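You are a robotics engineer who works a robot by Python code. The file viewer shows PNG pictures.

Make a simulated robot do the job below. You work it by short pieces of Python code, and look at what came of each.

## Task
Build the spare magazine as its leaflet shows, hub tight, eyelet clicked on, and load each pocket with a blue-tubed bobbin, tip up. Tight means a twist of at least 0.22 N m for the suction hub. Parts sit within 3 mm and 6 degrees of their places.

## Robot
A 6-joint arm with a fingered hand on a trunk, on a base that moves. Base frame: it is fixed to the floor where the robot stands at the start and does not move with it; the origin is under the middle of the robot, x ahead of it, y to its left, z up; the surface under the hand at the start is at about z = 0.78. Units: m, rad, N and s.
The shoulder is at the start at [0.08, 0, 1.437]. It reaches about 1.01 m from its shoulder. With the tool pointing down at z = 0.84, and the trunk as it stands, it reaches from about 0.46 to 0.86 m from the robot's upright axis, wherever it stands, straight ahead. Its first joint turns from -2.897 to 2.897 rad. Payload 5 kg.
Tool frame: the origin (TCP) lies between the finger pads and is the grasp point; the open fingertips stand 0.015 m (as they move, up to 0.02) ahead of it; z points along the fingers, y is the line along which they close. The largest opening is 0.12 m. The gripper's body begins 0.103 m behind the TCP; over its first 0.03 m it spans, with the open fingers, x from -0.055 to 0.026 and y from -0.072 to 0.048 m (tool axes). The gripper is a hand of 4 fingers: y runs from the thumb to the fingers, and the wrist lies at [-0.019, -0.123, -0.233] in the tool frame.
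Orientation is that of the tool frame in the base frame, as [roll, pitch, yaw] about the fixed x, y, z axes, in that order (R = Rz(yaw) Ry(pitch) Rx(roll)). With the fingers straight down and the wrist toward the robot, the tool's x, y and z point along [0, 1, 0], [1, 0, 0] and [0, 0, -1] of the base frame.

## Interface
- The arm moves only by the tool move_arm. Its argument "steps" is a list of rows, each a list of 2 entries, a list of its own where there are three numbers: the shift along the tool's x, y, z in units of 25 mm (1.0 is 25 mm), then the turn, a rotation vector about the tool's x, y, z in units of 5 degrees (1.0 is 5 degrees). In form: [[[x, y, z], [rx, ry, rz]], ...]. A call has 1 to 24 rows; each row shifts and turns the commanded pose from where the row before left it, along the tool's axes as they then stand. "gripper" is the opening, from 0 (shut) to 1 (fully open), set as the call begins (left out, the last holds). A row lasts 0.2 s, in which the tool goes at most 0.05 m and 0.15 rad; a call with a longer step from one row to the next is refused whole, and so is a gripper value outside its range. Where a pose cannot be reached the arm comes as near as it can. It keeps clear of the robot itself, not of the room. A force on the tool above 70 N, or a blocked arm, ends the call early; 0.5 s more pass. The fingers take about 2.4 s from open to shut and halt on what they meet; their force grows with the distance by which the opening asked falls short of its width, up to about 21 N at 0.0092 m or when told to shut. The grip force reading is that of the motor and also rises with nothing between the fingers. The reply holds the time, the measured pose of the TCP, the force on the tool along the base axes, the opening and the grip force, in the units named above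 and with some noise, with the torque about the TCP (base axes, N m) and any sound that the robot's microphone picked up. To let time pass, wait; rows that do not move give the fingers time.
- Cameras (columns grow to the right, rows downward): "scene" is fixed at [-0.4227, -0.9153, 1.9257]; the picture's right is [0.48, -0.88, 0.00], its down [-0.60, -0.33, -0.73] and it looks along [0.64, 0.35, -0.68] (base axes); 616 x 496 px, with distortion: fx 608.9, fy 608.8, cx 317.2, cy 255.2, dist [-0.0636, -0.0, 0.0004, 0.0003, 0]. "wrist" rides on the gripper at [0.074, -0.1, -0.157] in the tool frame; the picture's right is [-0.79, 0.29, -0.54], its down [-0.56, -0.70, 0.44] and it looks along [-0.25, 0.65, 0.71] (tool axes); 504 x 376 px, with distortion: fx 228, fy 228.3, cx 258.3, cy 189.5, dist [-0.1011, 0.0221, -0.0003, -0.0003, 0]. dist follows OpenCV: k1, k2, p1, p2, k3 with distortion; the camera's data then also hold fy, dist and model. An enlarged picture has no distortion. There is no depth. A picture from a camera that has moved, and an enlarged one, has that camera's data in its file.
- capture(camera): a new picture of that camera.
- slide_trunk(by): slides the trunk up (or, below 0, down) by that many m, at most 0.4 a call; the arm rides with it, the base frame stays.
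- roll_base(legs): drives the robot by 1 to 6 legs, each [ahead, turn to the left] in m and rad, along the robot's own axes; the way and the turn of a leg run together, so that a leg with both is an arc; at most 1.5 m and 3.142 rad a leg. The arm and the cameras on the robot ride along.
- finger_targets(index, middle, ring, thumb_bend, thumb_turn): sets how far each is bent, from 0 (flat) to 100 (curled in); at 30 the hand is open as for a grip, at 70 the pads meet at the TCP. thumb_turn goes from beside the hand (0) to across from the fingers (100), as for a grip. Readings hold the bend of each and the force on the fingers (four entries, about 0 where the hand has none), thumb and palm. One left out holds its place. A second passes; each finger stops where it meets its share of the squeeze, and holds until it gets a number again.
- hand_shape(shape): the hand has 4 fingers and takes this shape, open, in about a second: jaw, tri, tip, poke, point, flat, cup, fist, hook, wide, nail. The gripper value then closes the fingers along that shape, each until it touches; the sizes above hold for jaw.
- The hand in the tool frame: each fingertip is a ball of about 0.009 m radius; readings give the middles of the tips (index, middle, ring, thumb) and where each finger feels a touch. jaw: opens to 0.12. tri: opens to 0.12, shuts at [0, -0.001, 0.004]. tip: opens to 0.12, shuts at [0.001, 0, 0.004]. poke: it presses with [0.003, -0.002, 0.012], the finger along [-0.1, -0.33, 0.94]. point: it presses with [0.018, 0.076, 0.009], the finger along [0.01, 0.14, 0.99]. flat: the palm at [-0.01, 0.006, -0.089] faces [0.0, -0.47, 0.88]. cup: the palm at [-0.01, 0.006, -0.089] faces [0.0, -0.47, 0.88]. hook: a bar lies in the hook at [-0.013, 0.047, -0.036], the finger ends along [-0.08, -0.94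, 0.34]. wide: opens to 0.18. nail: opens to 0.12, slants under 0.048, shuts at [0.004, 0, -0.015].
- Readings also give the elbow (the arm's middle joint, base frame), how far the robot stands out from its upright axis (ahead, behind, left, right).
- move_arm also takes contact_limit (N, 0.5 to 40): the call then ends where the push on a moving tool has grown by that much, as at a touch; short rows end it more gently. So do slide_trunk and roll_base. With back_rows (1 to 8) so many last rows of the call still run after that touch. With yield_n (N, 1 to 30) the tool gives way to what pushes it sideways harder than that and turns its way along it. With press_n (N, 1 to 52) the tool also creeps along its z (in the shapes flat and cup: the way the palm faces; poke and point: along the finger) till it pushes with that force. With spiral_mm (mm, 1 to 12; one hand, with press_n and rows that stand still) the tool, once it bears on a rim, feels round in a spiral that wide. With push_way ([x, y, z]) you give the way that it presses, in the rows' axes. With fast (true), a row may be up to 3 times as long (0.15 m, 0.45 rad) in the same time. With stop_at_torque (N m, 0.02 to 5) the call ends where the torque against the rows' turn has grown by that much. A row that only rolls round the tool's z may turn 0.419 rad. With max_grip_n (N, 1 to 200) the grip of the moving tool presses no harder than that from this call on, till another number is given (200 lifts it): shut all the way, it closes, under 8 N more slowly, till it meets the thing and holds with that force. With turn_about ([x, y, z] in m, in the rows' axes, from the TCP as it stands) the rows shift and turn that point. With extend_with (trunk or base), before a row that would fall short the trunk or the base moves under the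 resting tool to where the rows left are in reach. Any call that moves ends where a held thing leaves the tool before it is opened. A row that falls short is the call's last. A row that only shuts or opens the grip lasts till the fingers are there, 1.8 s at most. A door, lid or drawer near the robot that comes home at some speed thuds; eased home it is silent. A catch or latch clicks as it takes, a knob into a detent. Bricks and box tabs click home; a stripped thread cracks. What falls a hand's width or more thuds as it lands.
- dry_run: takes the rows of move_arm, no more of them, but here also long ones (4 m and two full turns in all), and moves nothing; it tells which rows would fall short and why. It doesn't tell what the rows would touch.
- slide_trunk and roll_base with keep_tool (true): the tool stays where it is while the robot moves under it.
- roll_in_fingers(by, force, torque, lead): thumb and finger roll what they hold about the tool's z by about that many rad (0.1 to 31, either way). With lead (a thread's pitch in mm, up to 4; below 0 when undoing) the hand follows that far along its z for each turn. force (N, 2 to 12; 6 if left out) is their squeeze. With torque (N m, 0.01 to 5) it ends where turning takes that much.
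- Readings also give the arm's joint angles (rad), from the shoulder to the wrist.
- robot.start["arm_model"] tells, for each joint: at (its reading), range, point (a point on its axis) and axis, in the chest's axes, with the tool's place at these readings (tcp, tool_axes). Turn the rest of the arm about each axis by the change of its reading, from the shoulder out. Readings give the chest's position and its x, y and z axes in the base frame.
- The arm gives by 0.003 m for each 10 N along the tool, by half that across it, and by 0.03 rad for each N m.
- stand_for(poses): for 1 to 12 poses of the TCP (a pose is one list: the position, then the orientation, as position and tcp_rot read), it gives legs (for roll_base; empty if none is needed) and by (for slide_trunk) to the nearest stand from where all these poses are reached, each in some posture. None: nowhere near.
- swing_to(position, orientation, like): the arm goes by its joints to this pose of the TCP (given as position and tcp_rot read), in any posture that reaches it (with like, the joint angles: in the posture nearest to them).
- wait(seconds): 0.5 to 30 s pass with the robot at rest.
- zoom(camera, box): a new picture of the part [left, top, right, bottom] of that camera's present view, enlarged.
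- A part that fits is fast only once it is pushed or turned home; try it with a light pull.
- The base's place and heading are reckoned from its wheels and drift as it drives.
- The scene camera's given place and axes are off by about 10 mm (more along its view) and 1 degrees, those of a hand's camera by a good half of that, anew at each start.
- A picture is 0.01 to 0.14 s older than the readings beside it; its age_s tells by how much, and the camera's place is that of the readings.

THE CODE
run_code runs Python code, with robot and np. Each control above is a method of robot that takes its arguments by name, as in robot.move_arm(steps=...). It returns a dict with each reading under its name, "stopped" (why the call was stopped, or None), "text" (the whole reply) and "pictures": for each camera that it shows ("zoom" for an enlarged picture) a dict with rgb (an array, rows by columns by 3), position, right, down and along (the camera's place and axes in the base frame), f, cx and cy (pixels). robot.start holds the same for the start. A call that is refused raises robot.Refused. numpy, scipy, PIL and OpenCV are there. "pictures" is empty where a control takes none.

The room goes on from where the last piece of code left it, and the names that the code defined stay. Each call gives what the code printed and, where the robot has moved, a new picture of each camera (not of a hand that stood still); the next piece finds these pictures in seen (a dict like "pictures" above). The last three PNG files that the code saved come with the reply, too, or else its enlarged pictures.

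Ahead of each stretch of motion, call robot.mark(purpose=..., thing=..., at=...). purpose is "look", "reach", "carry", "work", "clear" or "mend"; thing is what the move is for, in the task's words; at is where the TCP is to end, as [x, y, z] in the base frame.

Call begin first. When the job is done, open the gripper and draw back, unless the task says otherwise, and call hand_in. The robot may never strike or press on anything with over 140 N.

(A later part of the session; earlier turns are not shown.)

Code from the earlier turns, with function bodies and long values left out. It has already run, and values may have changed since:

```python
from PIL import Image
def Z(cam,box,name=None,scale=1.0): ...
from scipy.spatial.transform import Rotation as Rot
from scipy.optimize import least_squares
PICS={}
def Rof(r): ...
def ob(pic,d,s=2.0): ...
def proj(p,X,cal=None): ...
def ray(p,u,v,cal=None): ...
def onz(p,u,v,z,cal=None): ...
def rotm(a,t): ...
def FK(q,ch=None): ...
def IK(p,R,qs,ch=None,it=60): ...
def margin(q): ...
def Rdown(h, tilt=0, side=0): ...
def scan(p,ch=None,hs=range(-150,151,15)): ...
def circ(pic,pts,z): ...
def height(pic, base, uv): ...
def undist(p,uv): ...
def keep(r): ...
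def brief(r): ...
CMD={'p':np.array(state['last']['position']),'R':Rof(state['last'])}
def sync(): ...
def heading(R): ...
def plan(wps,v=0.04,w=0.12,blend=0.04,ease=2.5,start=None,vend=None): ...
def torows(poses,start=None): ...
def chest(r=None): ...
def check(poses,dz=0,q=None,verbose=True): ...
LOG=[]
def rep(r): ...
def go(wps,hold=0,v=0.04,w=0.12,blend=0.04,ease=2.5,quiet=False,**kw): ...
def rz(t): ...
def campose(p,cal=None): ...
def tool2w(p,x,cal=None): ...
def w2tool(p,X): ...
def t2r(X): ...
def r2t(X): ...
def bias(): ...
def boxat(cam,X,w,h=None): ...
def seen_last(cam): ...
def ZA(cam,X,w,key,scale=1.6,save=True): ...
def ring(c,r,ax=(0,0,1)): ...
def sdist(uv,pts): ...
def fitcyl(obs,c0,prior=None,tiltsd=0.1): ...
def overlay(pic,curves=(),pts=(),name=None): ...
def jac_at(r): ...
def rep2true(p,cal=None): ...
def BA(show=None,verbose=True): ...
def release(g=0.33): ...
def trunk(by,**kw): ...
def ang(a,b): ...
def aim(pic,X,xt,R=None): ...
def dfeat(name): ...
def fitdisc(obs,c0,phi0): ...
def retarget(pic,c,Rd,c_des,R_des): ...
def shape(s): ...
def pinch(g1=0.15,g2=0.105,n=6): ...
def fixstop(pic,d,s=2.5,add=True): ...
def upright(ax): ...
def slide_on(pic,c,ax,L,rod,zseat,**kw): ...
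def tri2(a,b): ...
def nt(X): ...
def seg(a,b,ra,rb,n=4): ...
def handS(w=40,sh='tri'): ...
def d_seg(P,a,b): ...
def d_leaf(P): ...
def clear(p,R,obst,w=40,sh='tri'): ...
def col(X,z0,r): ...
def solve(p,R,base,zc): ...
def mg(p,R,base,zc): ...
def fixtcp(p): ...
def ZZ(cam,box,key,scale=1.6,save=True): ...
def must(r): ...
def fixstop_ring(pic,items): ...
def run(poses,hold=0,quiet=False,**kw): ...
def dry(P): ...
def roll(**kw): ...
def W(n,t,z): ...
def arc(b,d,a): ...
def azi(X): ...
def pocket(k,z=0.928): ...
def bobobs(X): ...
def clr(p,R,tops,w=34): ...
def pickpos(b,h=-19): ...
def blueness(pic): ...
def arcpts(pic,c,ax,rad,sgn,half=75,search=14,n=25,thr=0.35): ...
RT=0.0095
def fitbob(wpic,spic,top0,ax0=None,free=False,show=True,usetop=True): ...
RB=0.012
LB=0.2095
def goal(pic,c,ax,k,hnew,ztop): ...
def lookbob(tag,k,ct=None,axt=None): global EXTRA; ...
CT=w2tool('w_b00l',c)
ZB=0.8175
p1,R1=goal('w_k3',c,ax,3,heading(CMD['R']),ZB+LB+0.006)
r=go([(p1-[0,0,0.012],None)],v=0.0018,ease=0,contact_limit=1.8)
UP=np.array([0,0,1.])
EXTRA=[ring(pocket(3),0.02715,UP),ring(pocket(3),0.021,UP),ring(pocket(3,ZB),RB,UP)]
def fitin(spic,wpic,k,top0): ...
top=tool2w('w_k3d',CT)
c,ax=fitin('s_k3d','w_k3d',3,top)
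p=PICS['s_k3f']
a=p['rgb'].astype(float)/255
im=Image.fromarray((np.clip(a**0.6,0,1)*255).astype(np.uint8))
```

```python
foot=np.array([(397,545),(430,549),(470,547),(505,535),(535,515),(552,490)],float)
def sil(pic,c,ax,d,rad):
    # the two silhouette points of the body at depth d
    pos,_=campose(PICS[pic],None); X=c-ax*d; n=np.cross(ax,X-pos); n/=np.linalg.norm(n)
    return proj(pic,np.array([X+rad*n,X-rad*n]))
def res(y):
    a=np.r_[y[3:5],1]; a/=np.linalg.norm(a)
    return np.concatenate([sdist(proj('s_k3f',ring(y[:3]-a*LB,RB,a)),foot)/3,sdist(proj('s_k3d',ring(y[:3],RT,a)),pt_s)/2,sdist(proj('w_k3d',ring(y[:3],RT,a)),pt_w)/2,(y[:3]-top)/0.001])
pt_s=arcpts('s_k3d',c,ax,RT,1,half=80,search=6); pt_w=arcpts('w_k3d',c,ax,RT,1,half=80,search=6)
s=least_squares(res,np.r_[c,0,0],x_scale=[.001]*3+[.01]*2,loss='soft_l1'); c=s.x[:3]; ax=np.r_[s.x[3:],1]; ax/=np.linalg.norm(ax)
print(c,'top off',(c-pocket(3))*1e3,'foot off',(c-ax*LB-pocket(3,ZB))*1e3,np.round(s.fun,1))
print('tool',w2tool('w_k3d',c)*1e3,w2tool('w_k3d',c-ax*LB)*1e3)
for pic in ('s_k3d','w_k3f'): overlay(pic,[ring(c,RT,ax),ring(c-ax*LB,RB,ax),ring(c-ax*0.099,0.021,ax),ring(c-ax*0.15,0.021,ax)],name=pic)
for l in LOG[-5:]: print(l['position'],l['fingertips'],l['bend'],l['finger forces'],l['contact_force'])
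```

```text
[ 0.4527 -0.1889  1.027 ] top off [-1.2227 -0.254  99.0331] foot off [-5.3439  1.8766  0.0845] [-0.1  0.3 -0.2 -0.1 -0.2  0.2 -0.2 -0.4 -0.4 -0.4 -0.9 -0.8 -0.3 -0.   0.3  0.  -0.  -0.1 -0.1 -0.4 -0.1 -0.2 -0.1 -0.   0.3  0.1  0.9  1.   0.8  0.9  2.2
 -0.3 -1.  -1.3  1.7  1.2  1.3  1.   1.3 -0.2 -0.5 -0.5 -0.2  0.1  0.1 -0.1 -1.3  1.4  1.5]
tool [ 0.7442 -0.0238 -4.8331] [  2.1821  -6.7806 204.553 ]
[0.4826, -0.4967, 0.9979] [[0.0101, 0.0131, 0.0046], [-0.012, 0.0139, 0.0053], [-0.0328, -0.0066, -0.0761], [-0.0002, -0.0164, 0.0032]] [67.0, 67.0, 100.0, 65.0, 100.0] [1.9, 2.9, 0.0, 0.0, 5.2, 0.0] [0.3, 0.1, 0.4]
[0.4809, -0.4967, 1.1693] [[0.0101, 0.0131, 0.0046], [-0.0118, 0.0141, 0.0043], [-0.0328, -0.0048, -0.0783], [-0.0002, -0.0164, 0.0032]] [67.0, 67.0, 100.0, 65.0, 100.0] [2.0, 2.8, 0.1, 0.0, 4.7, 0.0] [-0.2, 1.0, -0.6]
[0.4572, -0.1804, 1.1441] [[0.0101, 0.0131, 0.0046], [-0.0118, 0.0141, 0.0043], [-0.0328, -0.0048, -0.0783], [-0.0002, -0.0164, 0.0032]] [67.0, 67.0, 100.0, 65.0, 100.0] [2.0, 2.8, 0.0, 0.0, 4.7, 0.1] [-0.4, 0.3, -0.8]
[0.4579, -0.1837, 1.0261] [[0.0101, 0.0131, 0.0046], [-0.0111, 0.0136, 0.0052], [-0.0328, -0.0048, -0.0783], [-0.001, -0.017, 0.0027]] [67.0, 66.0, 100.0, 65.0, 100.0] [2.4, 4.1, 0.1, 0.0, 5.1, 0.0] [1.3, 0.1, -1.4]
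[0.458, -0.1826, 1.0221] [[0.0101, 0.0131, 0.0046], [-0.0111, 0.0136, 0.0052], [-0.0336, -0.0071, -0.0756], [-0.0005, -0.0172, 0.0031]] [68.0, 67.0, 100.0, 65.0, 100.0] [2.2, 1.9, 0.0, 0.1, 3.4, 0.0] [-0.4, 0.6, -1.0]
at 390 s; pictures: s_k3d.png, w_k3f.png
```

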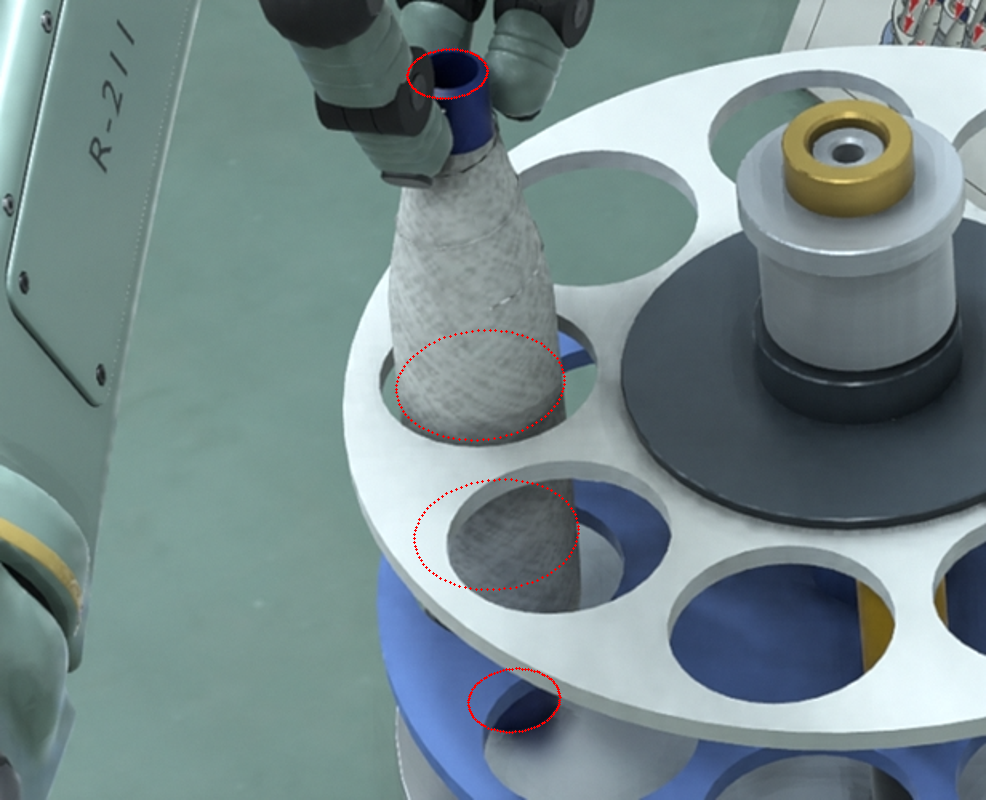

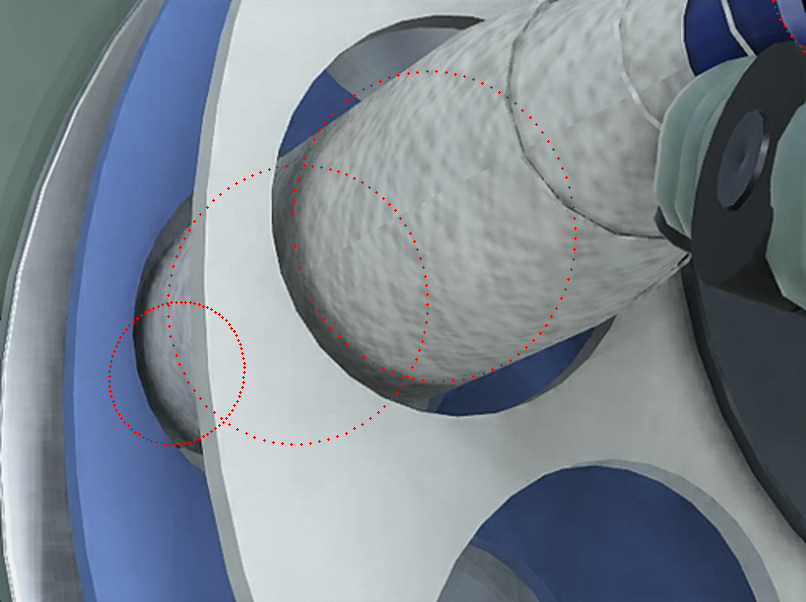

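```python
robot.mark(purpose='mend',thing='blue-tubed bobbin',at=CMD['p'].tolist())
p1,R1=goal('w_k3d',c,ax,3,heading(CMD['R']),ZB+LB+0.003); print(p1-CMD['p'])
r=go([(CMD['p']+[0,0,0.003],None),(p1,R1)],v=0.002,w=0.012,blend=0.001,ease=0,hold=2)
print(r['fingertips'])
def footlook(tag,k,cur=None):
    ZZ('wrist',[120,170,330,330],'w_'+tag,save=False); ZA('scene',pocket(k,0.92),100,'s_'+tag,save=False); ZA('scene',pocket(k,0.825),40,'f_'+tag,save=False)
    p=PICS['f_'+tag]; a=p['rgb'].astype(float)/255; PICS['g']=dict(p); PICS['g']['rgb']=(np.clip(a**0.6,0,1)*255).astype(np.uint8)
    z=ZB if cur is None else cur
    overlay('g',[ring(pocket(k,z),RB,UP)],name='f_'+tag)
    for pic in ('s_'+tag,'w_'+tag): overlay(pic,[ring(pocket(k,z+LB),RT,UP),ring(pocket(k),0.021,UP),ring(pocket(k,z),RB,UP)],name=pic)
footlook('k3e',3,ZB+r['position'][2]-1.0221)
```

```text
[0.0013 0.0002 0.003 ]
t 391.2 pos [0.4591, -0.1821, 1.0249] h 5.0 err mm [-0.2  0.3 -0.2] rot mrad [ 1.2  6.9 -0. ] F [-0.7, 0.0, -0.4] T [0.05, 0.0, -0.02] w 0.0117 gf 5.9 ff [2.8, 3.1, 0.0, 0.1, 4.8, 0.0]
   {'mean force': [-0.01, 0.06, -0.63], 'touch': [[0.006, 0.0084, 0.0052], [-0.0087, 0.0079, 0.0051], None, [-0.0009, -0.0077, 0.003]], "joints allow a turn about the tool's z of": [2.094, -2.443]}
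[[0.0101, 0.0131, 0.0046], [-0.0111, 0.0136, 0.0052], [-0.0328, -0.0052, -0.0771], [-0.0005, -0.0156, 0.003]]
at 391 s; pictures: scene, wrist, f_k3e.png, s_k3e.png, w_k3e.png
```

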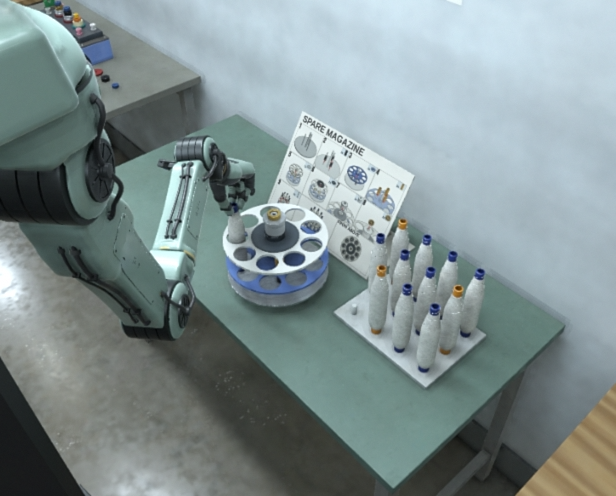

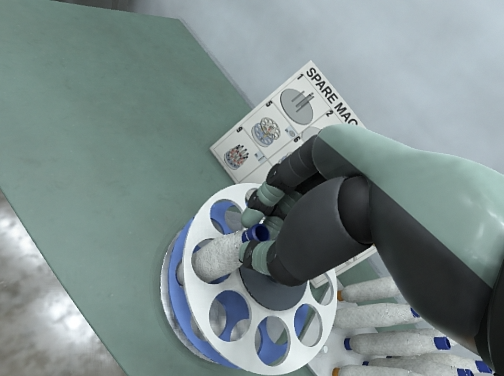

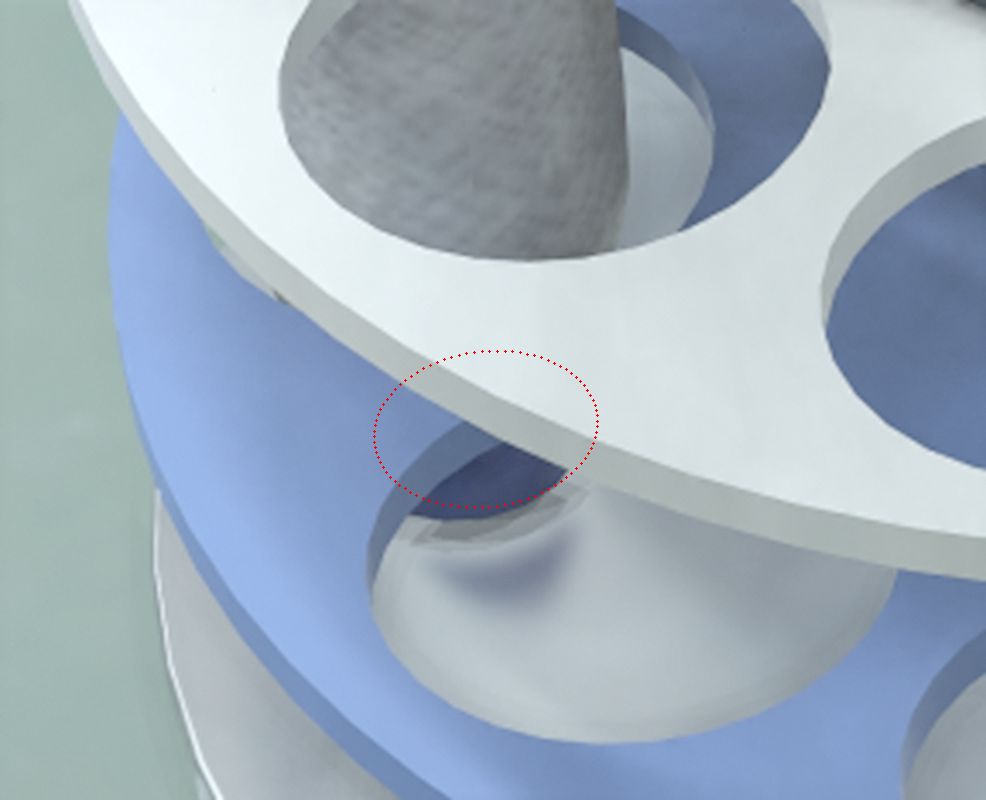

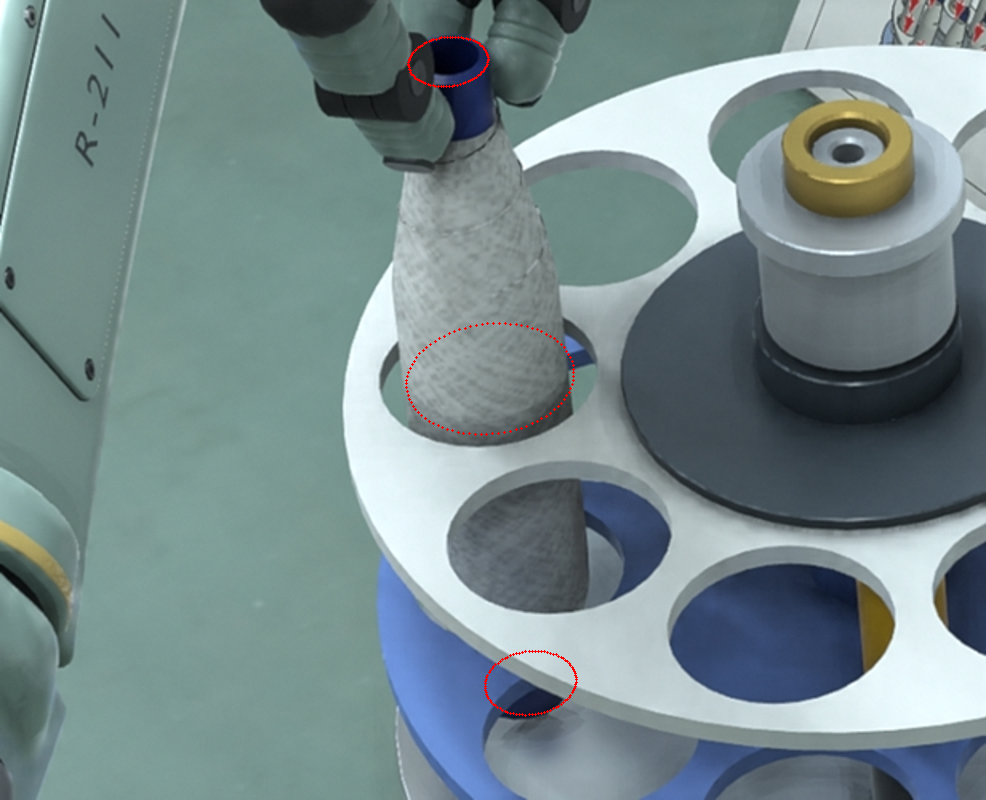

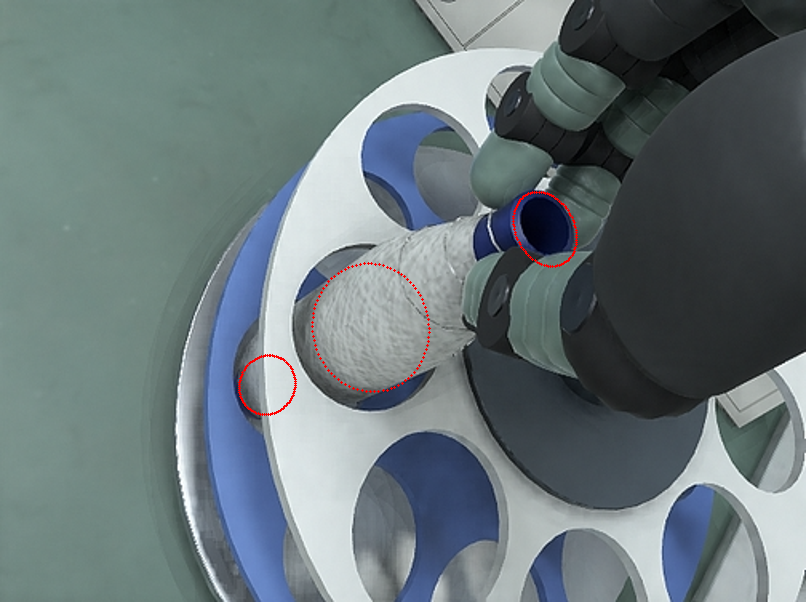

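```python
robot.mark(purpose='carry',thing='blue-tubed bobbin',at=(CMD['p']-[0,0,0.003]).tolist())
R2=Rot.from_rotvec([-0.003,-0.008,0]).as_matrix()@CMD['R']; p=CMD['p'].copy()
r=run([(p-[0,0,0.0005],R2),(p-[0,0,0.0015],R2),(p-[0,0,0.0025],R2),(p-[0,0,0.0032],R2)],hold=2)
print(r['fingertips'])
if not r['stopped'] and r['mean force'][2]>-0.45:
    robot.mark(purpose='clear',thing='blue-tubed bobbin',at=(CMD['p']+[0,0,0.045]).tolist())
    r=release(0.28); rep(r)
footlook('k3e',3)
```

```text
t 392.5 pos [0.459, -0.1828, 1.0226] h 5.0 err mm [-0.3 -0.4  0.7] rot mrad [-0.8  3.4  0. ] F [0.7, -0.7, -0.3] T [-0.01, 0.01, 0.02] w 0.0116 gf 5.2 ff [2.2, 2.9, 0.1, 0.1, 4.1, 0.0]
   {'mean force': [0.02, 0.14, -0.21], 'touch': [[0.0064, 0.0075, 0.0041], [-0.0059, 0.0071, 0.0039], None, [-0.0003, -0.0085, 0.0048]], "joints allow a turn about the tool's z of": [2.094, -2.443]}
[[0.0101, 0.0131, 0.0046], [-0.0116, 0.0145, 0.0038], [-0.0334, -0.0046, -0.0759], [-0.0005, -0.0169, 0.0033]]
t 394.0 pos [0.4589, -0.1828, 1.0224] h 5.0 err mm [-0.4 -0.4  0.5] rot mrad [-0.8  3.4  0. ] F [-0.2, -0.5, -0.9] T [0.03, -0.02, 0.02] w 0.0334 gf 0.0 ff [0.0, 0.0, 0.0, 0.1, 0.1, 0.0]
   {'mean force': [0.14, -0.09, 0.41], "joints allow a turn about the tool's z of": [2.094, -2.443]}
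at 394 s; pictures: scene, wrist, f_k3e.png, s_k3e.png, w_k3e.png
```

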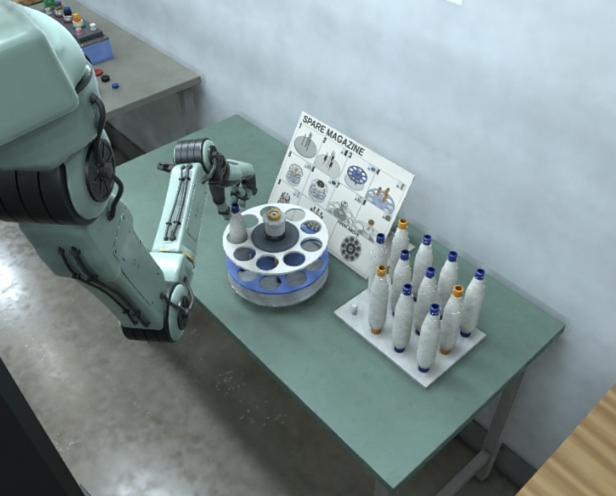

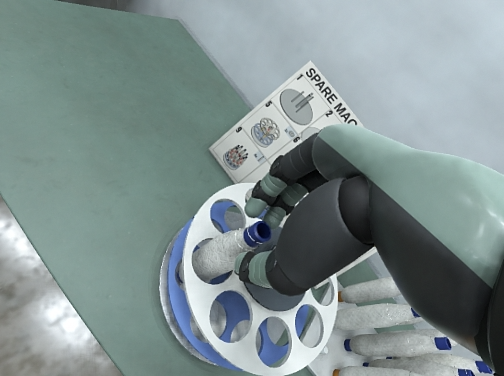

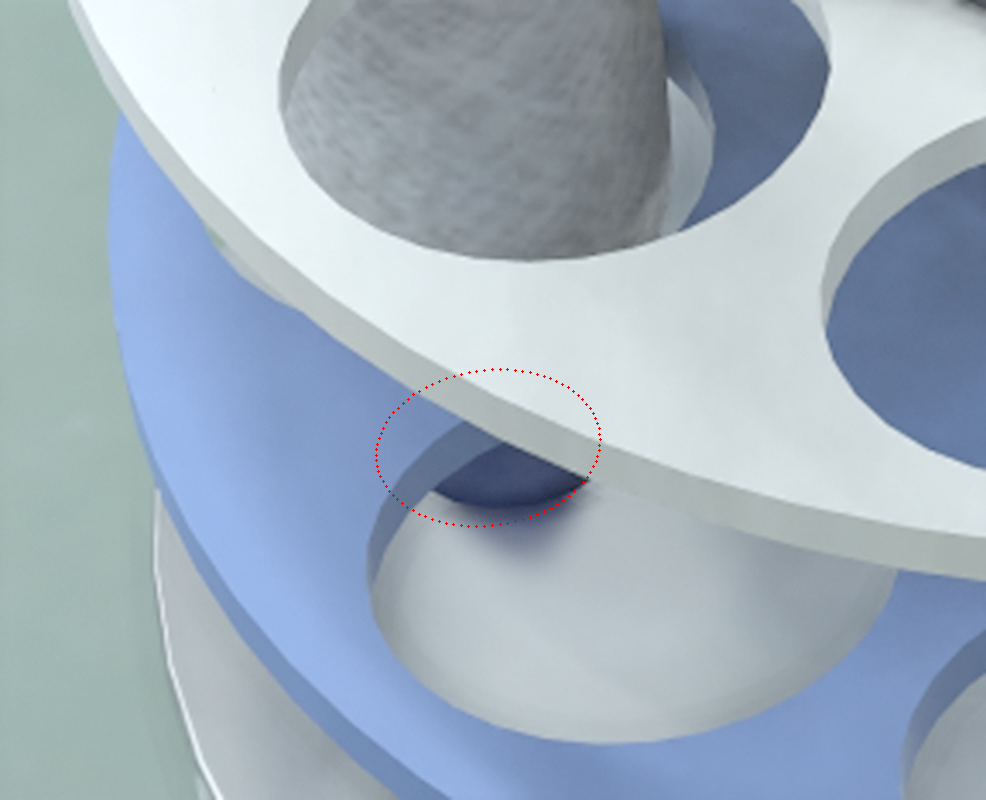

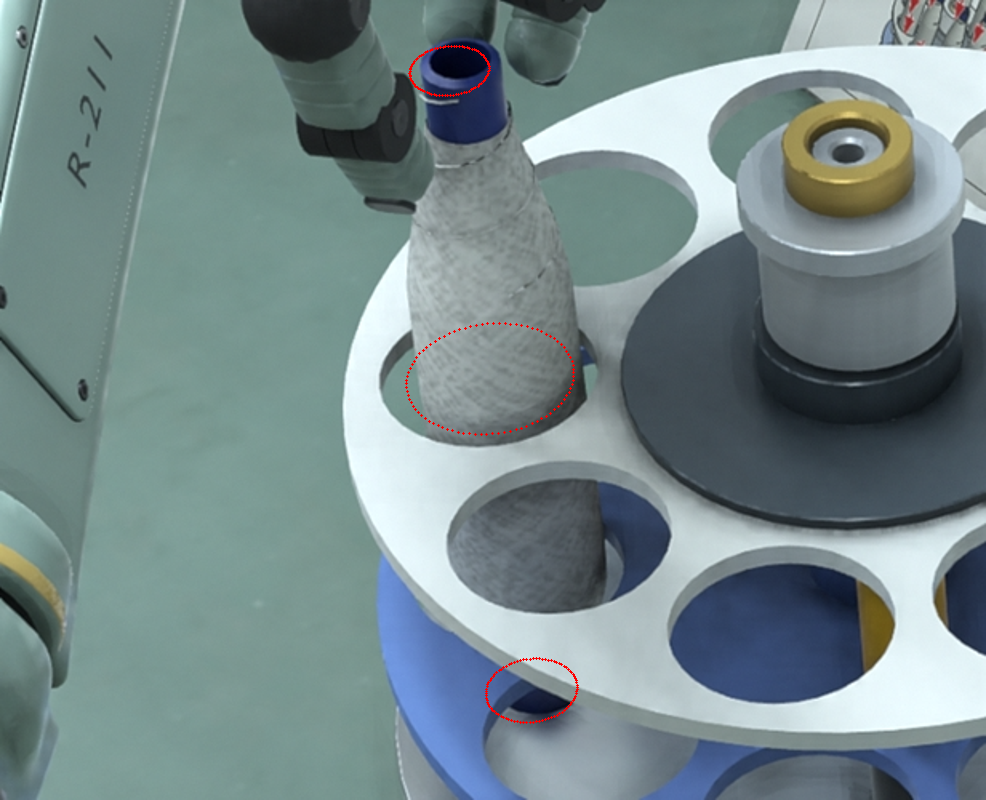

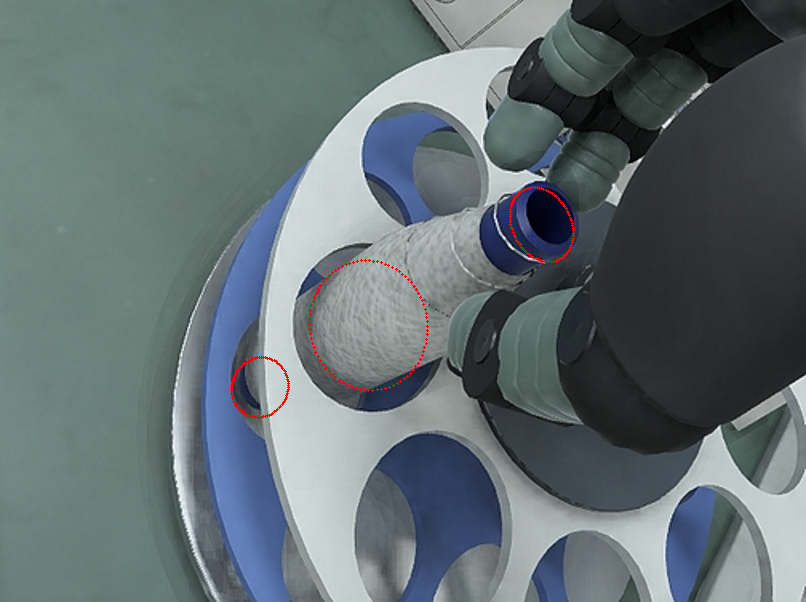

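```python
def fitstand(spics,k,x0=None,verbose=True):
    x=pocket(k,ZB+LB) if x0 is None else np.array(x0,float)
    for search in (18,8,6):
        obs=[(p,arcpts(p,x,UP,RT,1,half=95,search=search)) for p in spics]
        obs=[o for o in obs if len(o[1])>3]
        s=least_squares(lambda y:np.concatenate([sdist(proj(p,ring(y,RT,UP)),q)/2 for p,q in obs]+[[(y[2]-ZB-LB)/0.0001],(y[:2]-pocket(k)[:2])/0.01]),x,x_scale=0.001,loss='soft_l1',f_scale=0.7); x=s.x
    d=(x-pocket(k))[:2]*1e3
    if verbose: print(spics,'k',k,'off mm',np.round(d,1),'%.1f'%np.linalg.norm(d),[len(o[1]) for o in obs],'med %.1f'%(2*np.median(np.abs(s.fun))))
    return x
ZA('scene',pocket(3,1.02),45,'t_k3',save=False)
x=fitstand(['t_k3'],3,pocket(3,ZB+LB)+[0.003,-0.0015,0]); fitstand(['w_k3e'],3,x)
overlay('t_k3',[ring(x,RT,UP)],name='t_k3')
overlay('g',[ring(x-[0,0,LB],RB,UP)],name='f_k3e')
# white-disc pocket centre as the scene camera sees it
ZA('scene',pocket(3,0.928),45,'p_k3',save=False)
overlay('p_k3',[ring(pocket(3),0.02715,UP),ring(x-[0,0,0.099],0.021,UP)],name='p_k3')
print(w2tool('w_k3e',x)*1e3)
```

```text
['t_k3'] k 3 off mm [ 3.8 -0.2] 3.8 [25] med 0.4
['w_k3e'] k 3 off mm [2.2 0.2] 2.2 [25] med 1.5
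[ 0.3335  3.8827 -5.6087]
at 394 s; pictures: t_k3.png, f_k3e.png, p_k3.png
```

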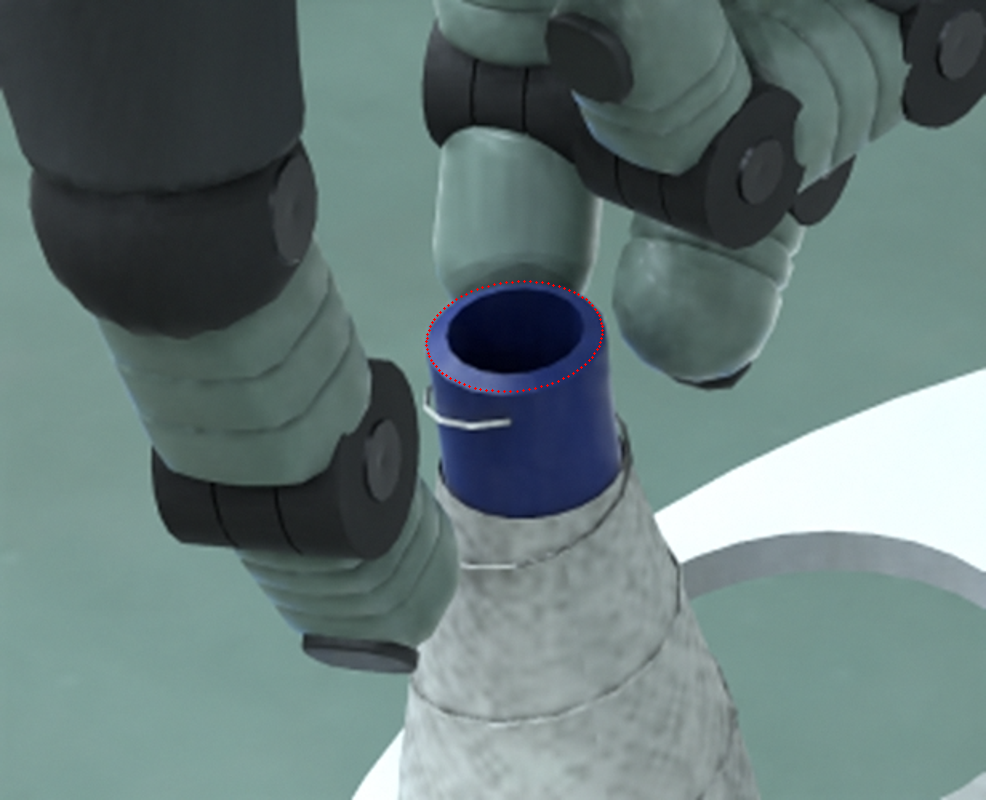

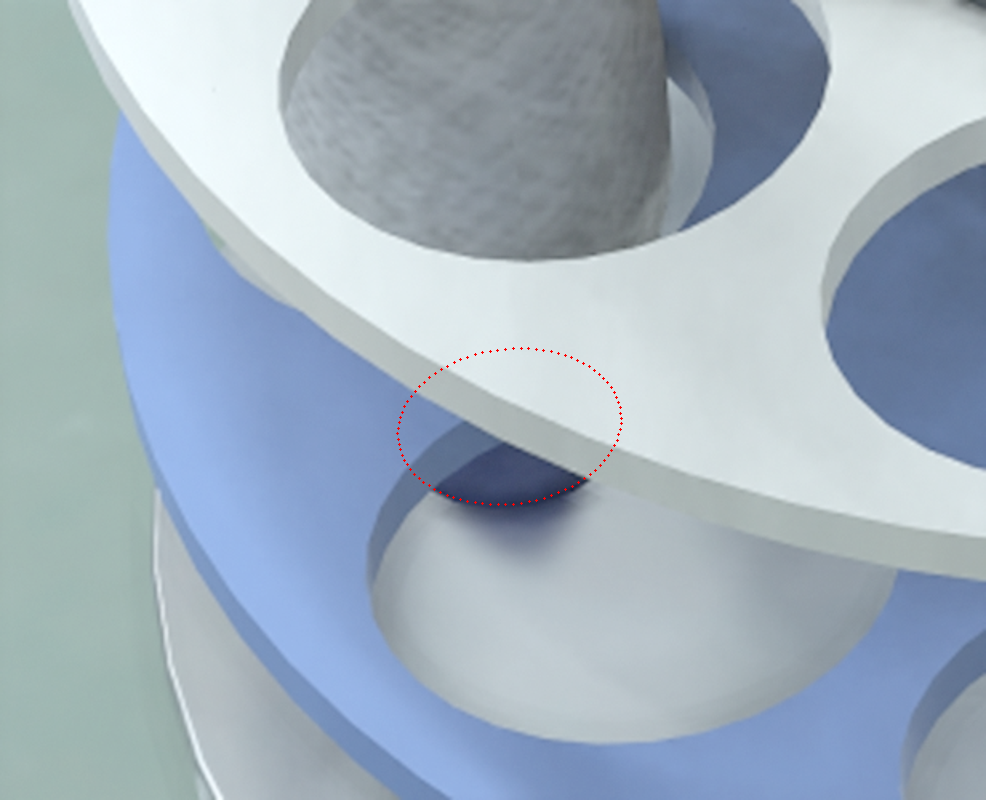

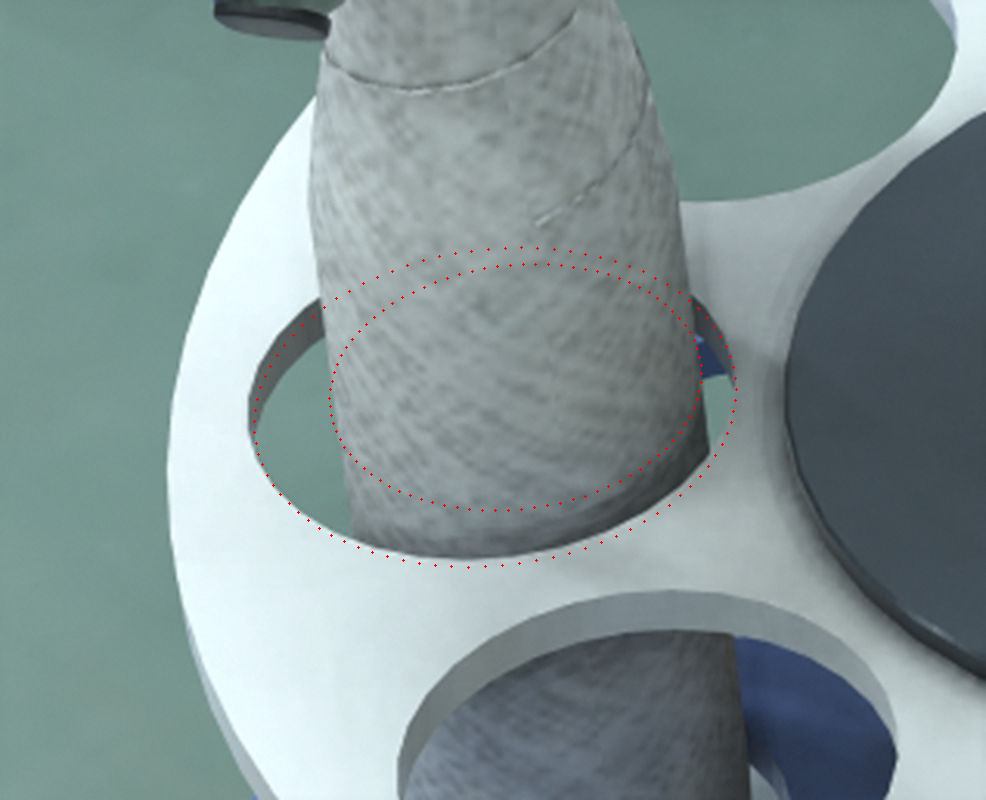

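```python
robot.mark(purpose='mend',thing='blue-tubed bobbin',at=CMD['p'].tolist())
r=pinch(0.125,0.077,8)
p=CMD['p'].copy()
r=run([(p+[0,0,0.002],CMD['R']),(p+[0,0,0.004],CMD['R'])],hold=3)
footlook('k3e',3,ZB+r['position'][2]-1.0221-0.001)
```

```text
t 395.3 pos [0.4589, -0.1828, 1.0223] h 5.0 err mm [-0.4 -0.4  0.4] rot mrad [-0.8  3.4  0. ] F [0.6, 0.4, -0.1] T [-0.05, -0.04, -0.01] w 0.0166 gf 5.6 ff [0.4, 1.9, 0.0, 0.0, 2.3, 0.0]
   {'mean force': [0.14, 0.02, 0.11], 'touch': [[0.0047, 0.0099, 0.0042], [-0.0082, 0.009, 0.0041], None, [0.0, -0.0059, 0.0037]], "joints allow a turn about the tool's z of": [2.094, -2.443]}
t 396.2 pos [0.459, -0.1828, 1.0223] h 5.0 err mm [-0.3 -0.4  0.4] rot mrad [-0.8  3.4  0. ] F [0.0, -1.1, -1.0] T [0.03, -0.02, -0.01] w 0.0152 gf 5.5 ff [0.8, 2.5, 0.1, 0.0, 3.0, 0.0]
   {'mean force': [-0.28, -0.22, 0.28], 'touch': [[0.0051, 0.0098, 0.0039], [-0.0081, 0.0084, 0.0038], None, [-0.0009, -0.0062, 0.0028]], "joints allow a turn about the tool's z of": [2.094, -2.443]}
t 397.3 pos [0.459, -0.182, 1.0247] h 5.1 err mm [-0.3  0.4 -1.2] rot mrad [-0.8  3.4  1. ] F [0.0, -0.7, -0.5] T [0.03, 0.02, -0.01] w 0.0152 gf 5.9 ff [0.8, 2.5, 0.0, 0.0, 3.0, 0.1]
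   {'mean force': [0.39, -0.14, -1.14], 'touch': [[0.0056, 0.0094, 0.0041], [-0.0085, 0.0091, 0.0039], None, [-0.0004, -0.0074, 0.0024]], "joints allow a turn about the tool's z of": [2.094, -2.443]}
at 397 s; pictures: scene, wrist, f_k3e.png, s_k3e.png, w_k3e.png
```

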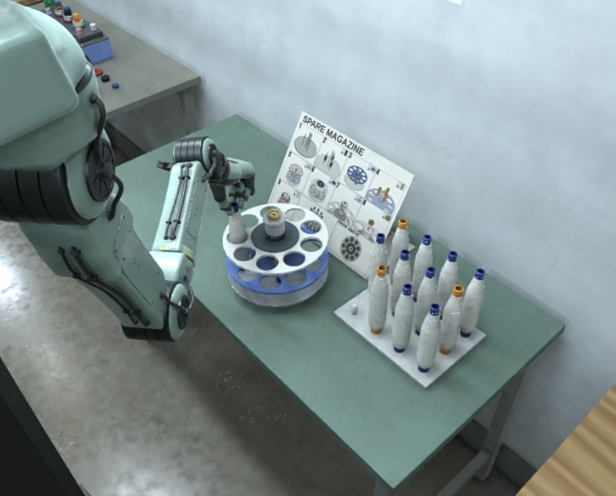

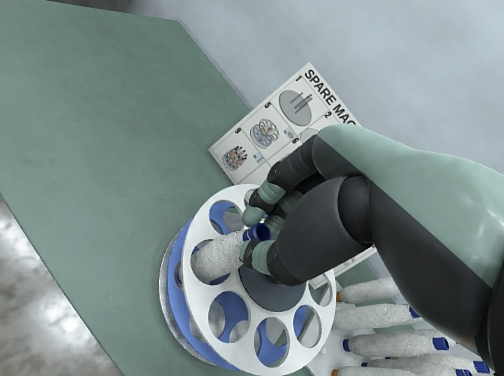

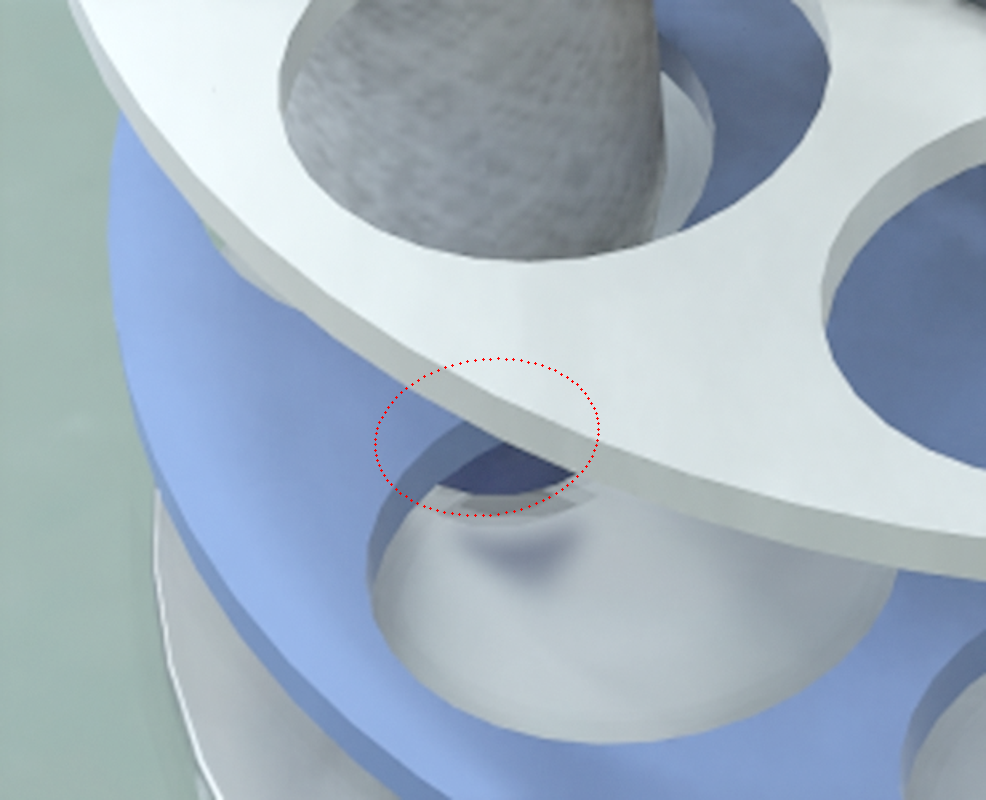

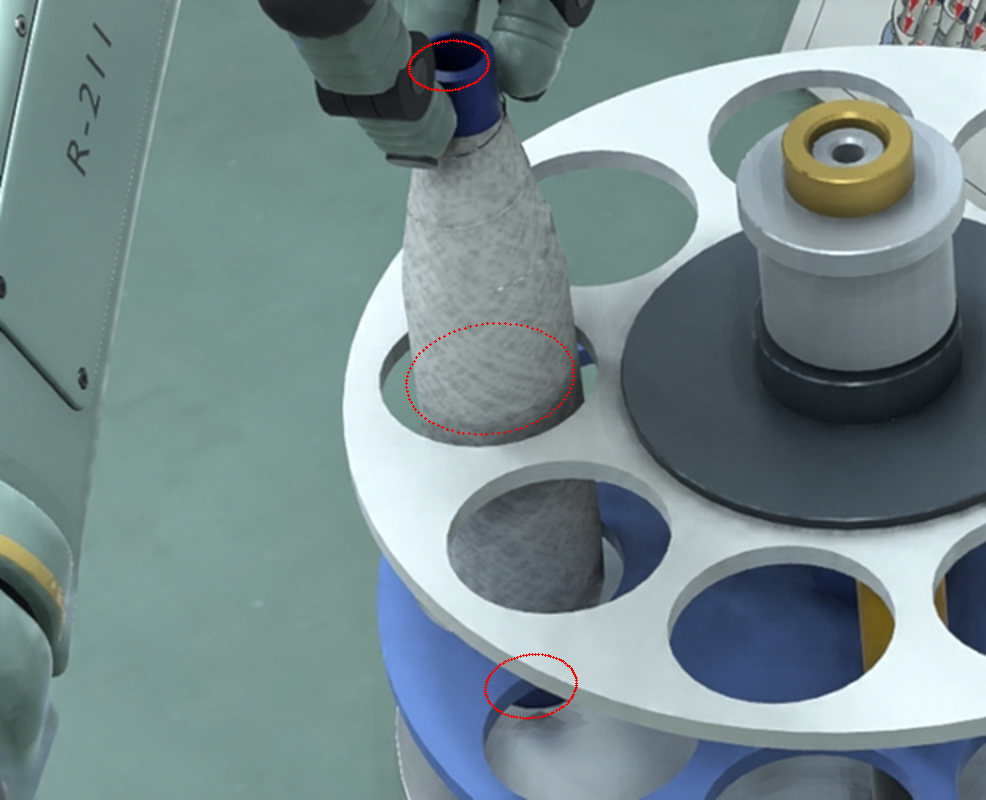

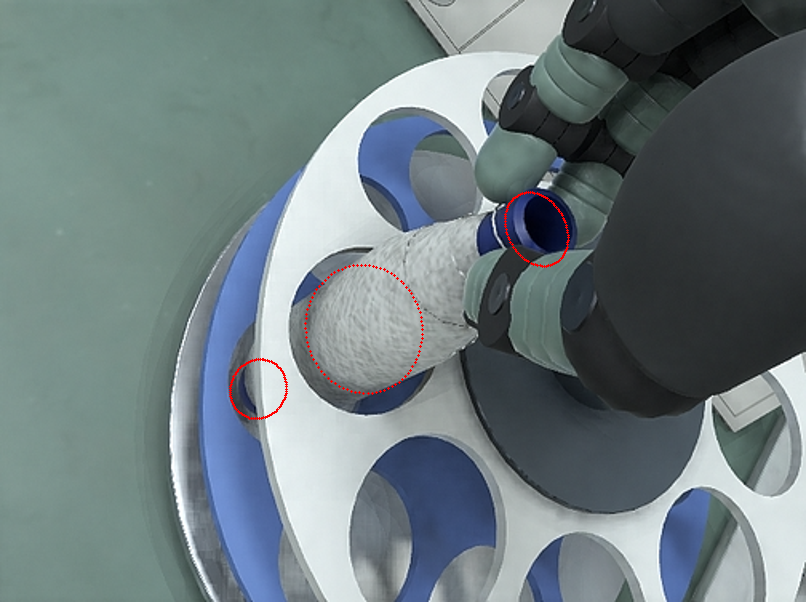

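```python
p=CMD['p']+[-0.003,0.0007,0]; R=CMD['R']
robot.mark(purpose='mend',thing='blue-tubed bobbin',at=[p[0],p[1],1.021])
r=run([(p+[0.0015,-0.0003,0],R),(p,R),(p-[0,0,0.001],R),(p-[0,0,0.0025],R),(p-[0,0,0.004],R),(p-[0,0,0.0054],R)],hold=2)
if not r['stopped']:
    robot.mark(purpose='clear',thing='blue-tubed bobbin',at=(CMD['p']+[0,0,0.045]).tolist())
    r=release(0.28); rep(r)
footlook('k3e',3)
ZA('scene',pocket(3,1.02),45,'t_k3',save=False)
x=fitstand(['t_k3'],3); fitstand(['w_k3e'],3,x)
```

```text
t 399.0 pos [0.4561, -0.1823, 1.0218] h 5.0 err mm [-0.2 -0.6  1.3] rot mrad [-0.8  3.4  0. ] F [-0.3, -0.9, 1.7] T [-0.02, -0.01, -0.01] w 0.0149 gf 5.7 ff [0.7, 3.1, 0.0, 0.1, 3.3, 0.0]
   {'mean force': [-0.16, 0.1, 1.26], 'touch': [[0.0033, 0.0088, 0.0036], [-0.008, 0.009, 0.004], None, [-0.0012, -0.0071, 0.003]], "joints allow a turn about the tool's z of": [2.094, -2.443]}
t 400.5 pos [0.4574, -0.1814, 1.0196] h 5.0 err mm [ 1.1  0.3 -0.9] rot mrad [-0.8  3.4  0. ] F [-0.4, -1.1, -0.6] T [-0.01, 0.01, -0.01] w 0.0346 gf 0.0 ff [0.0, 0.0, 0.0, 0.0, 0.0, 0.1]
   {'mean force': [0.18, 0.12, 0.6], "joints allow a turn about the tool's z of": [2.094, -2.443]}
['t_k3'] k 3 off mm [ 0.5 -0.2] 0.5 [25] med 0.5
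['w_k3e'] k 3 off mm [-1.5  0.9] 1.8 [25] med 1.5
at 401 s; pictures: scene, wrist, f_k3e.png, s_k3e.png, w_k3e.png
```

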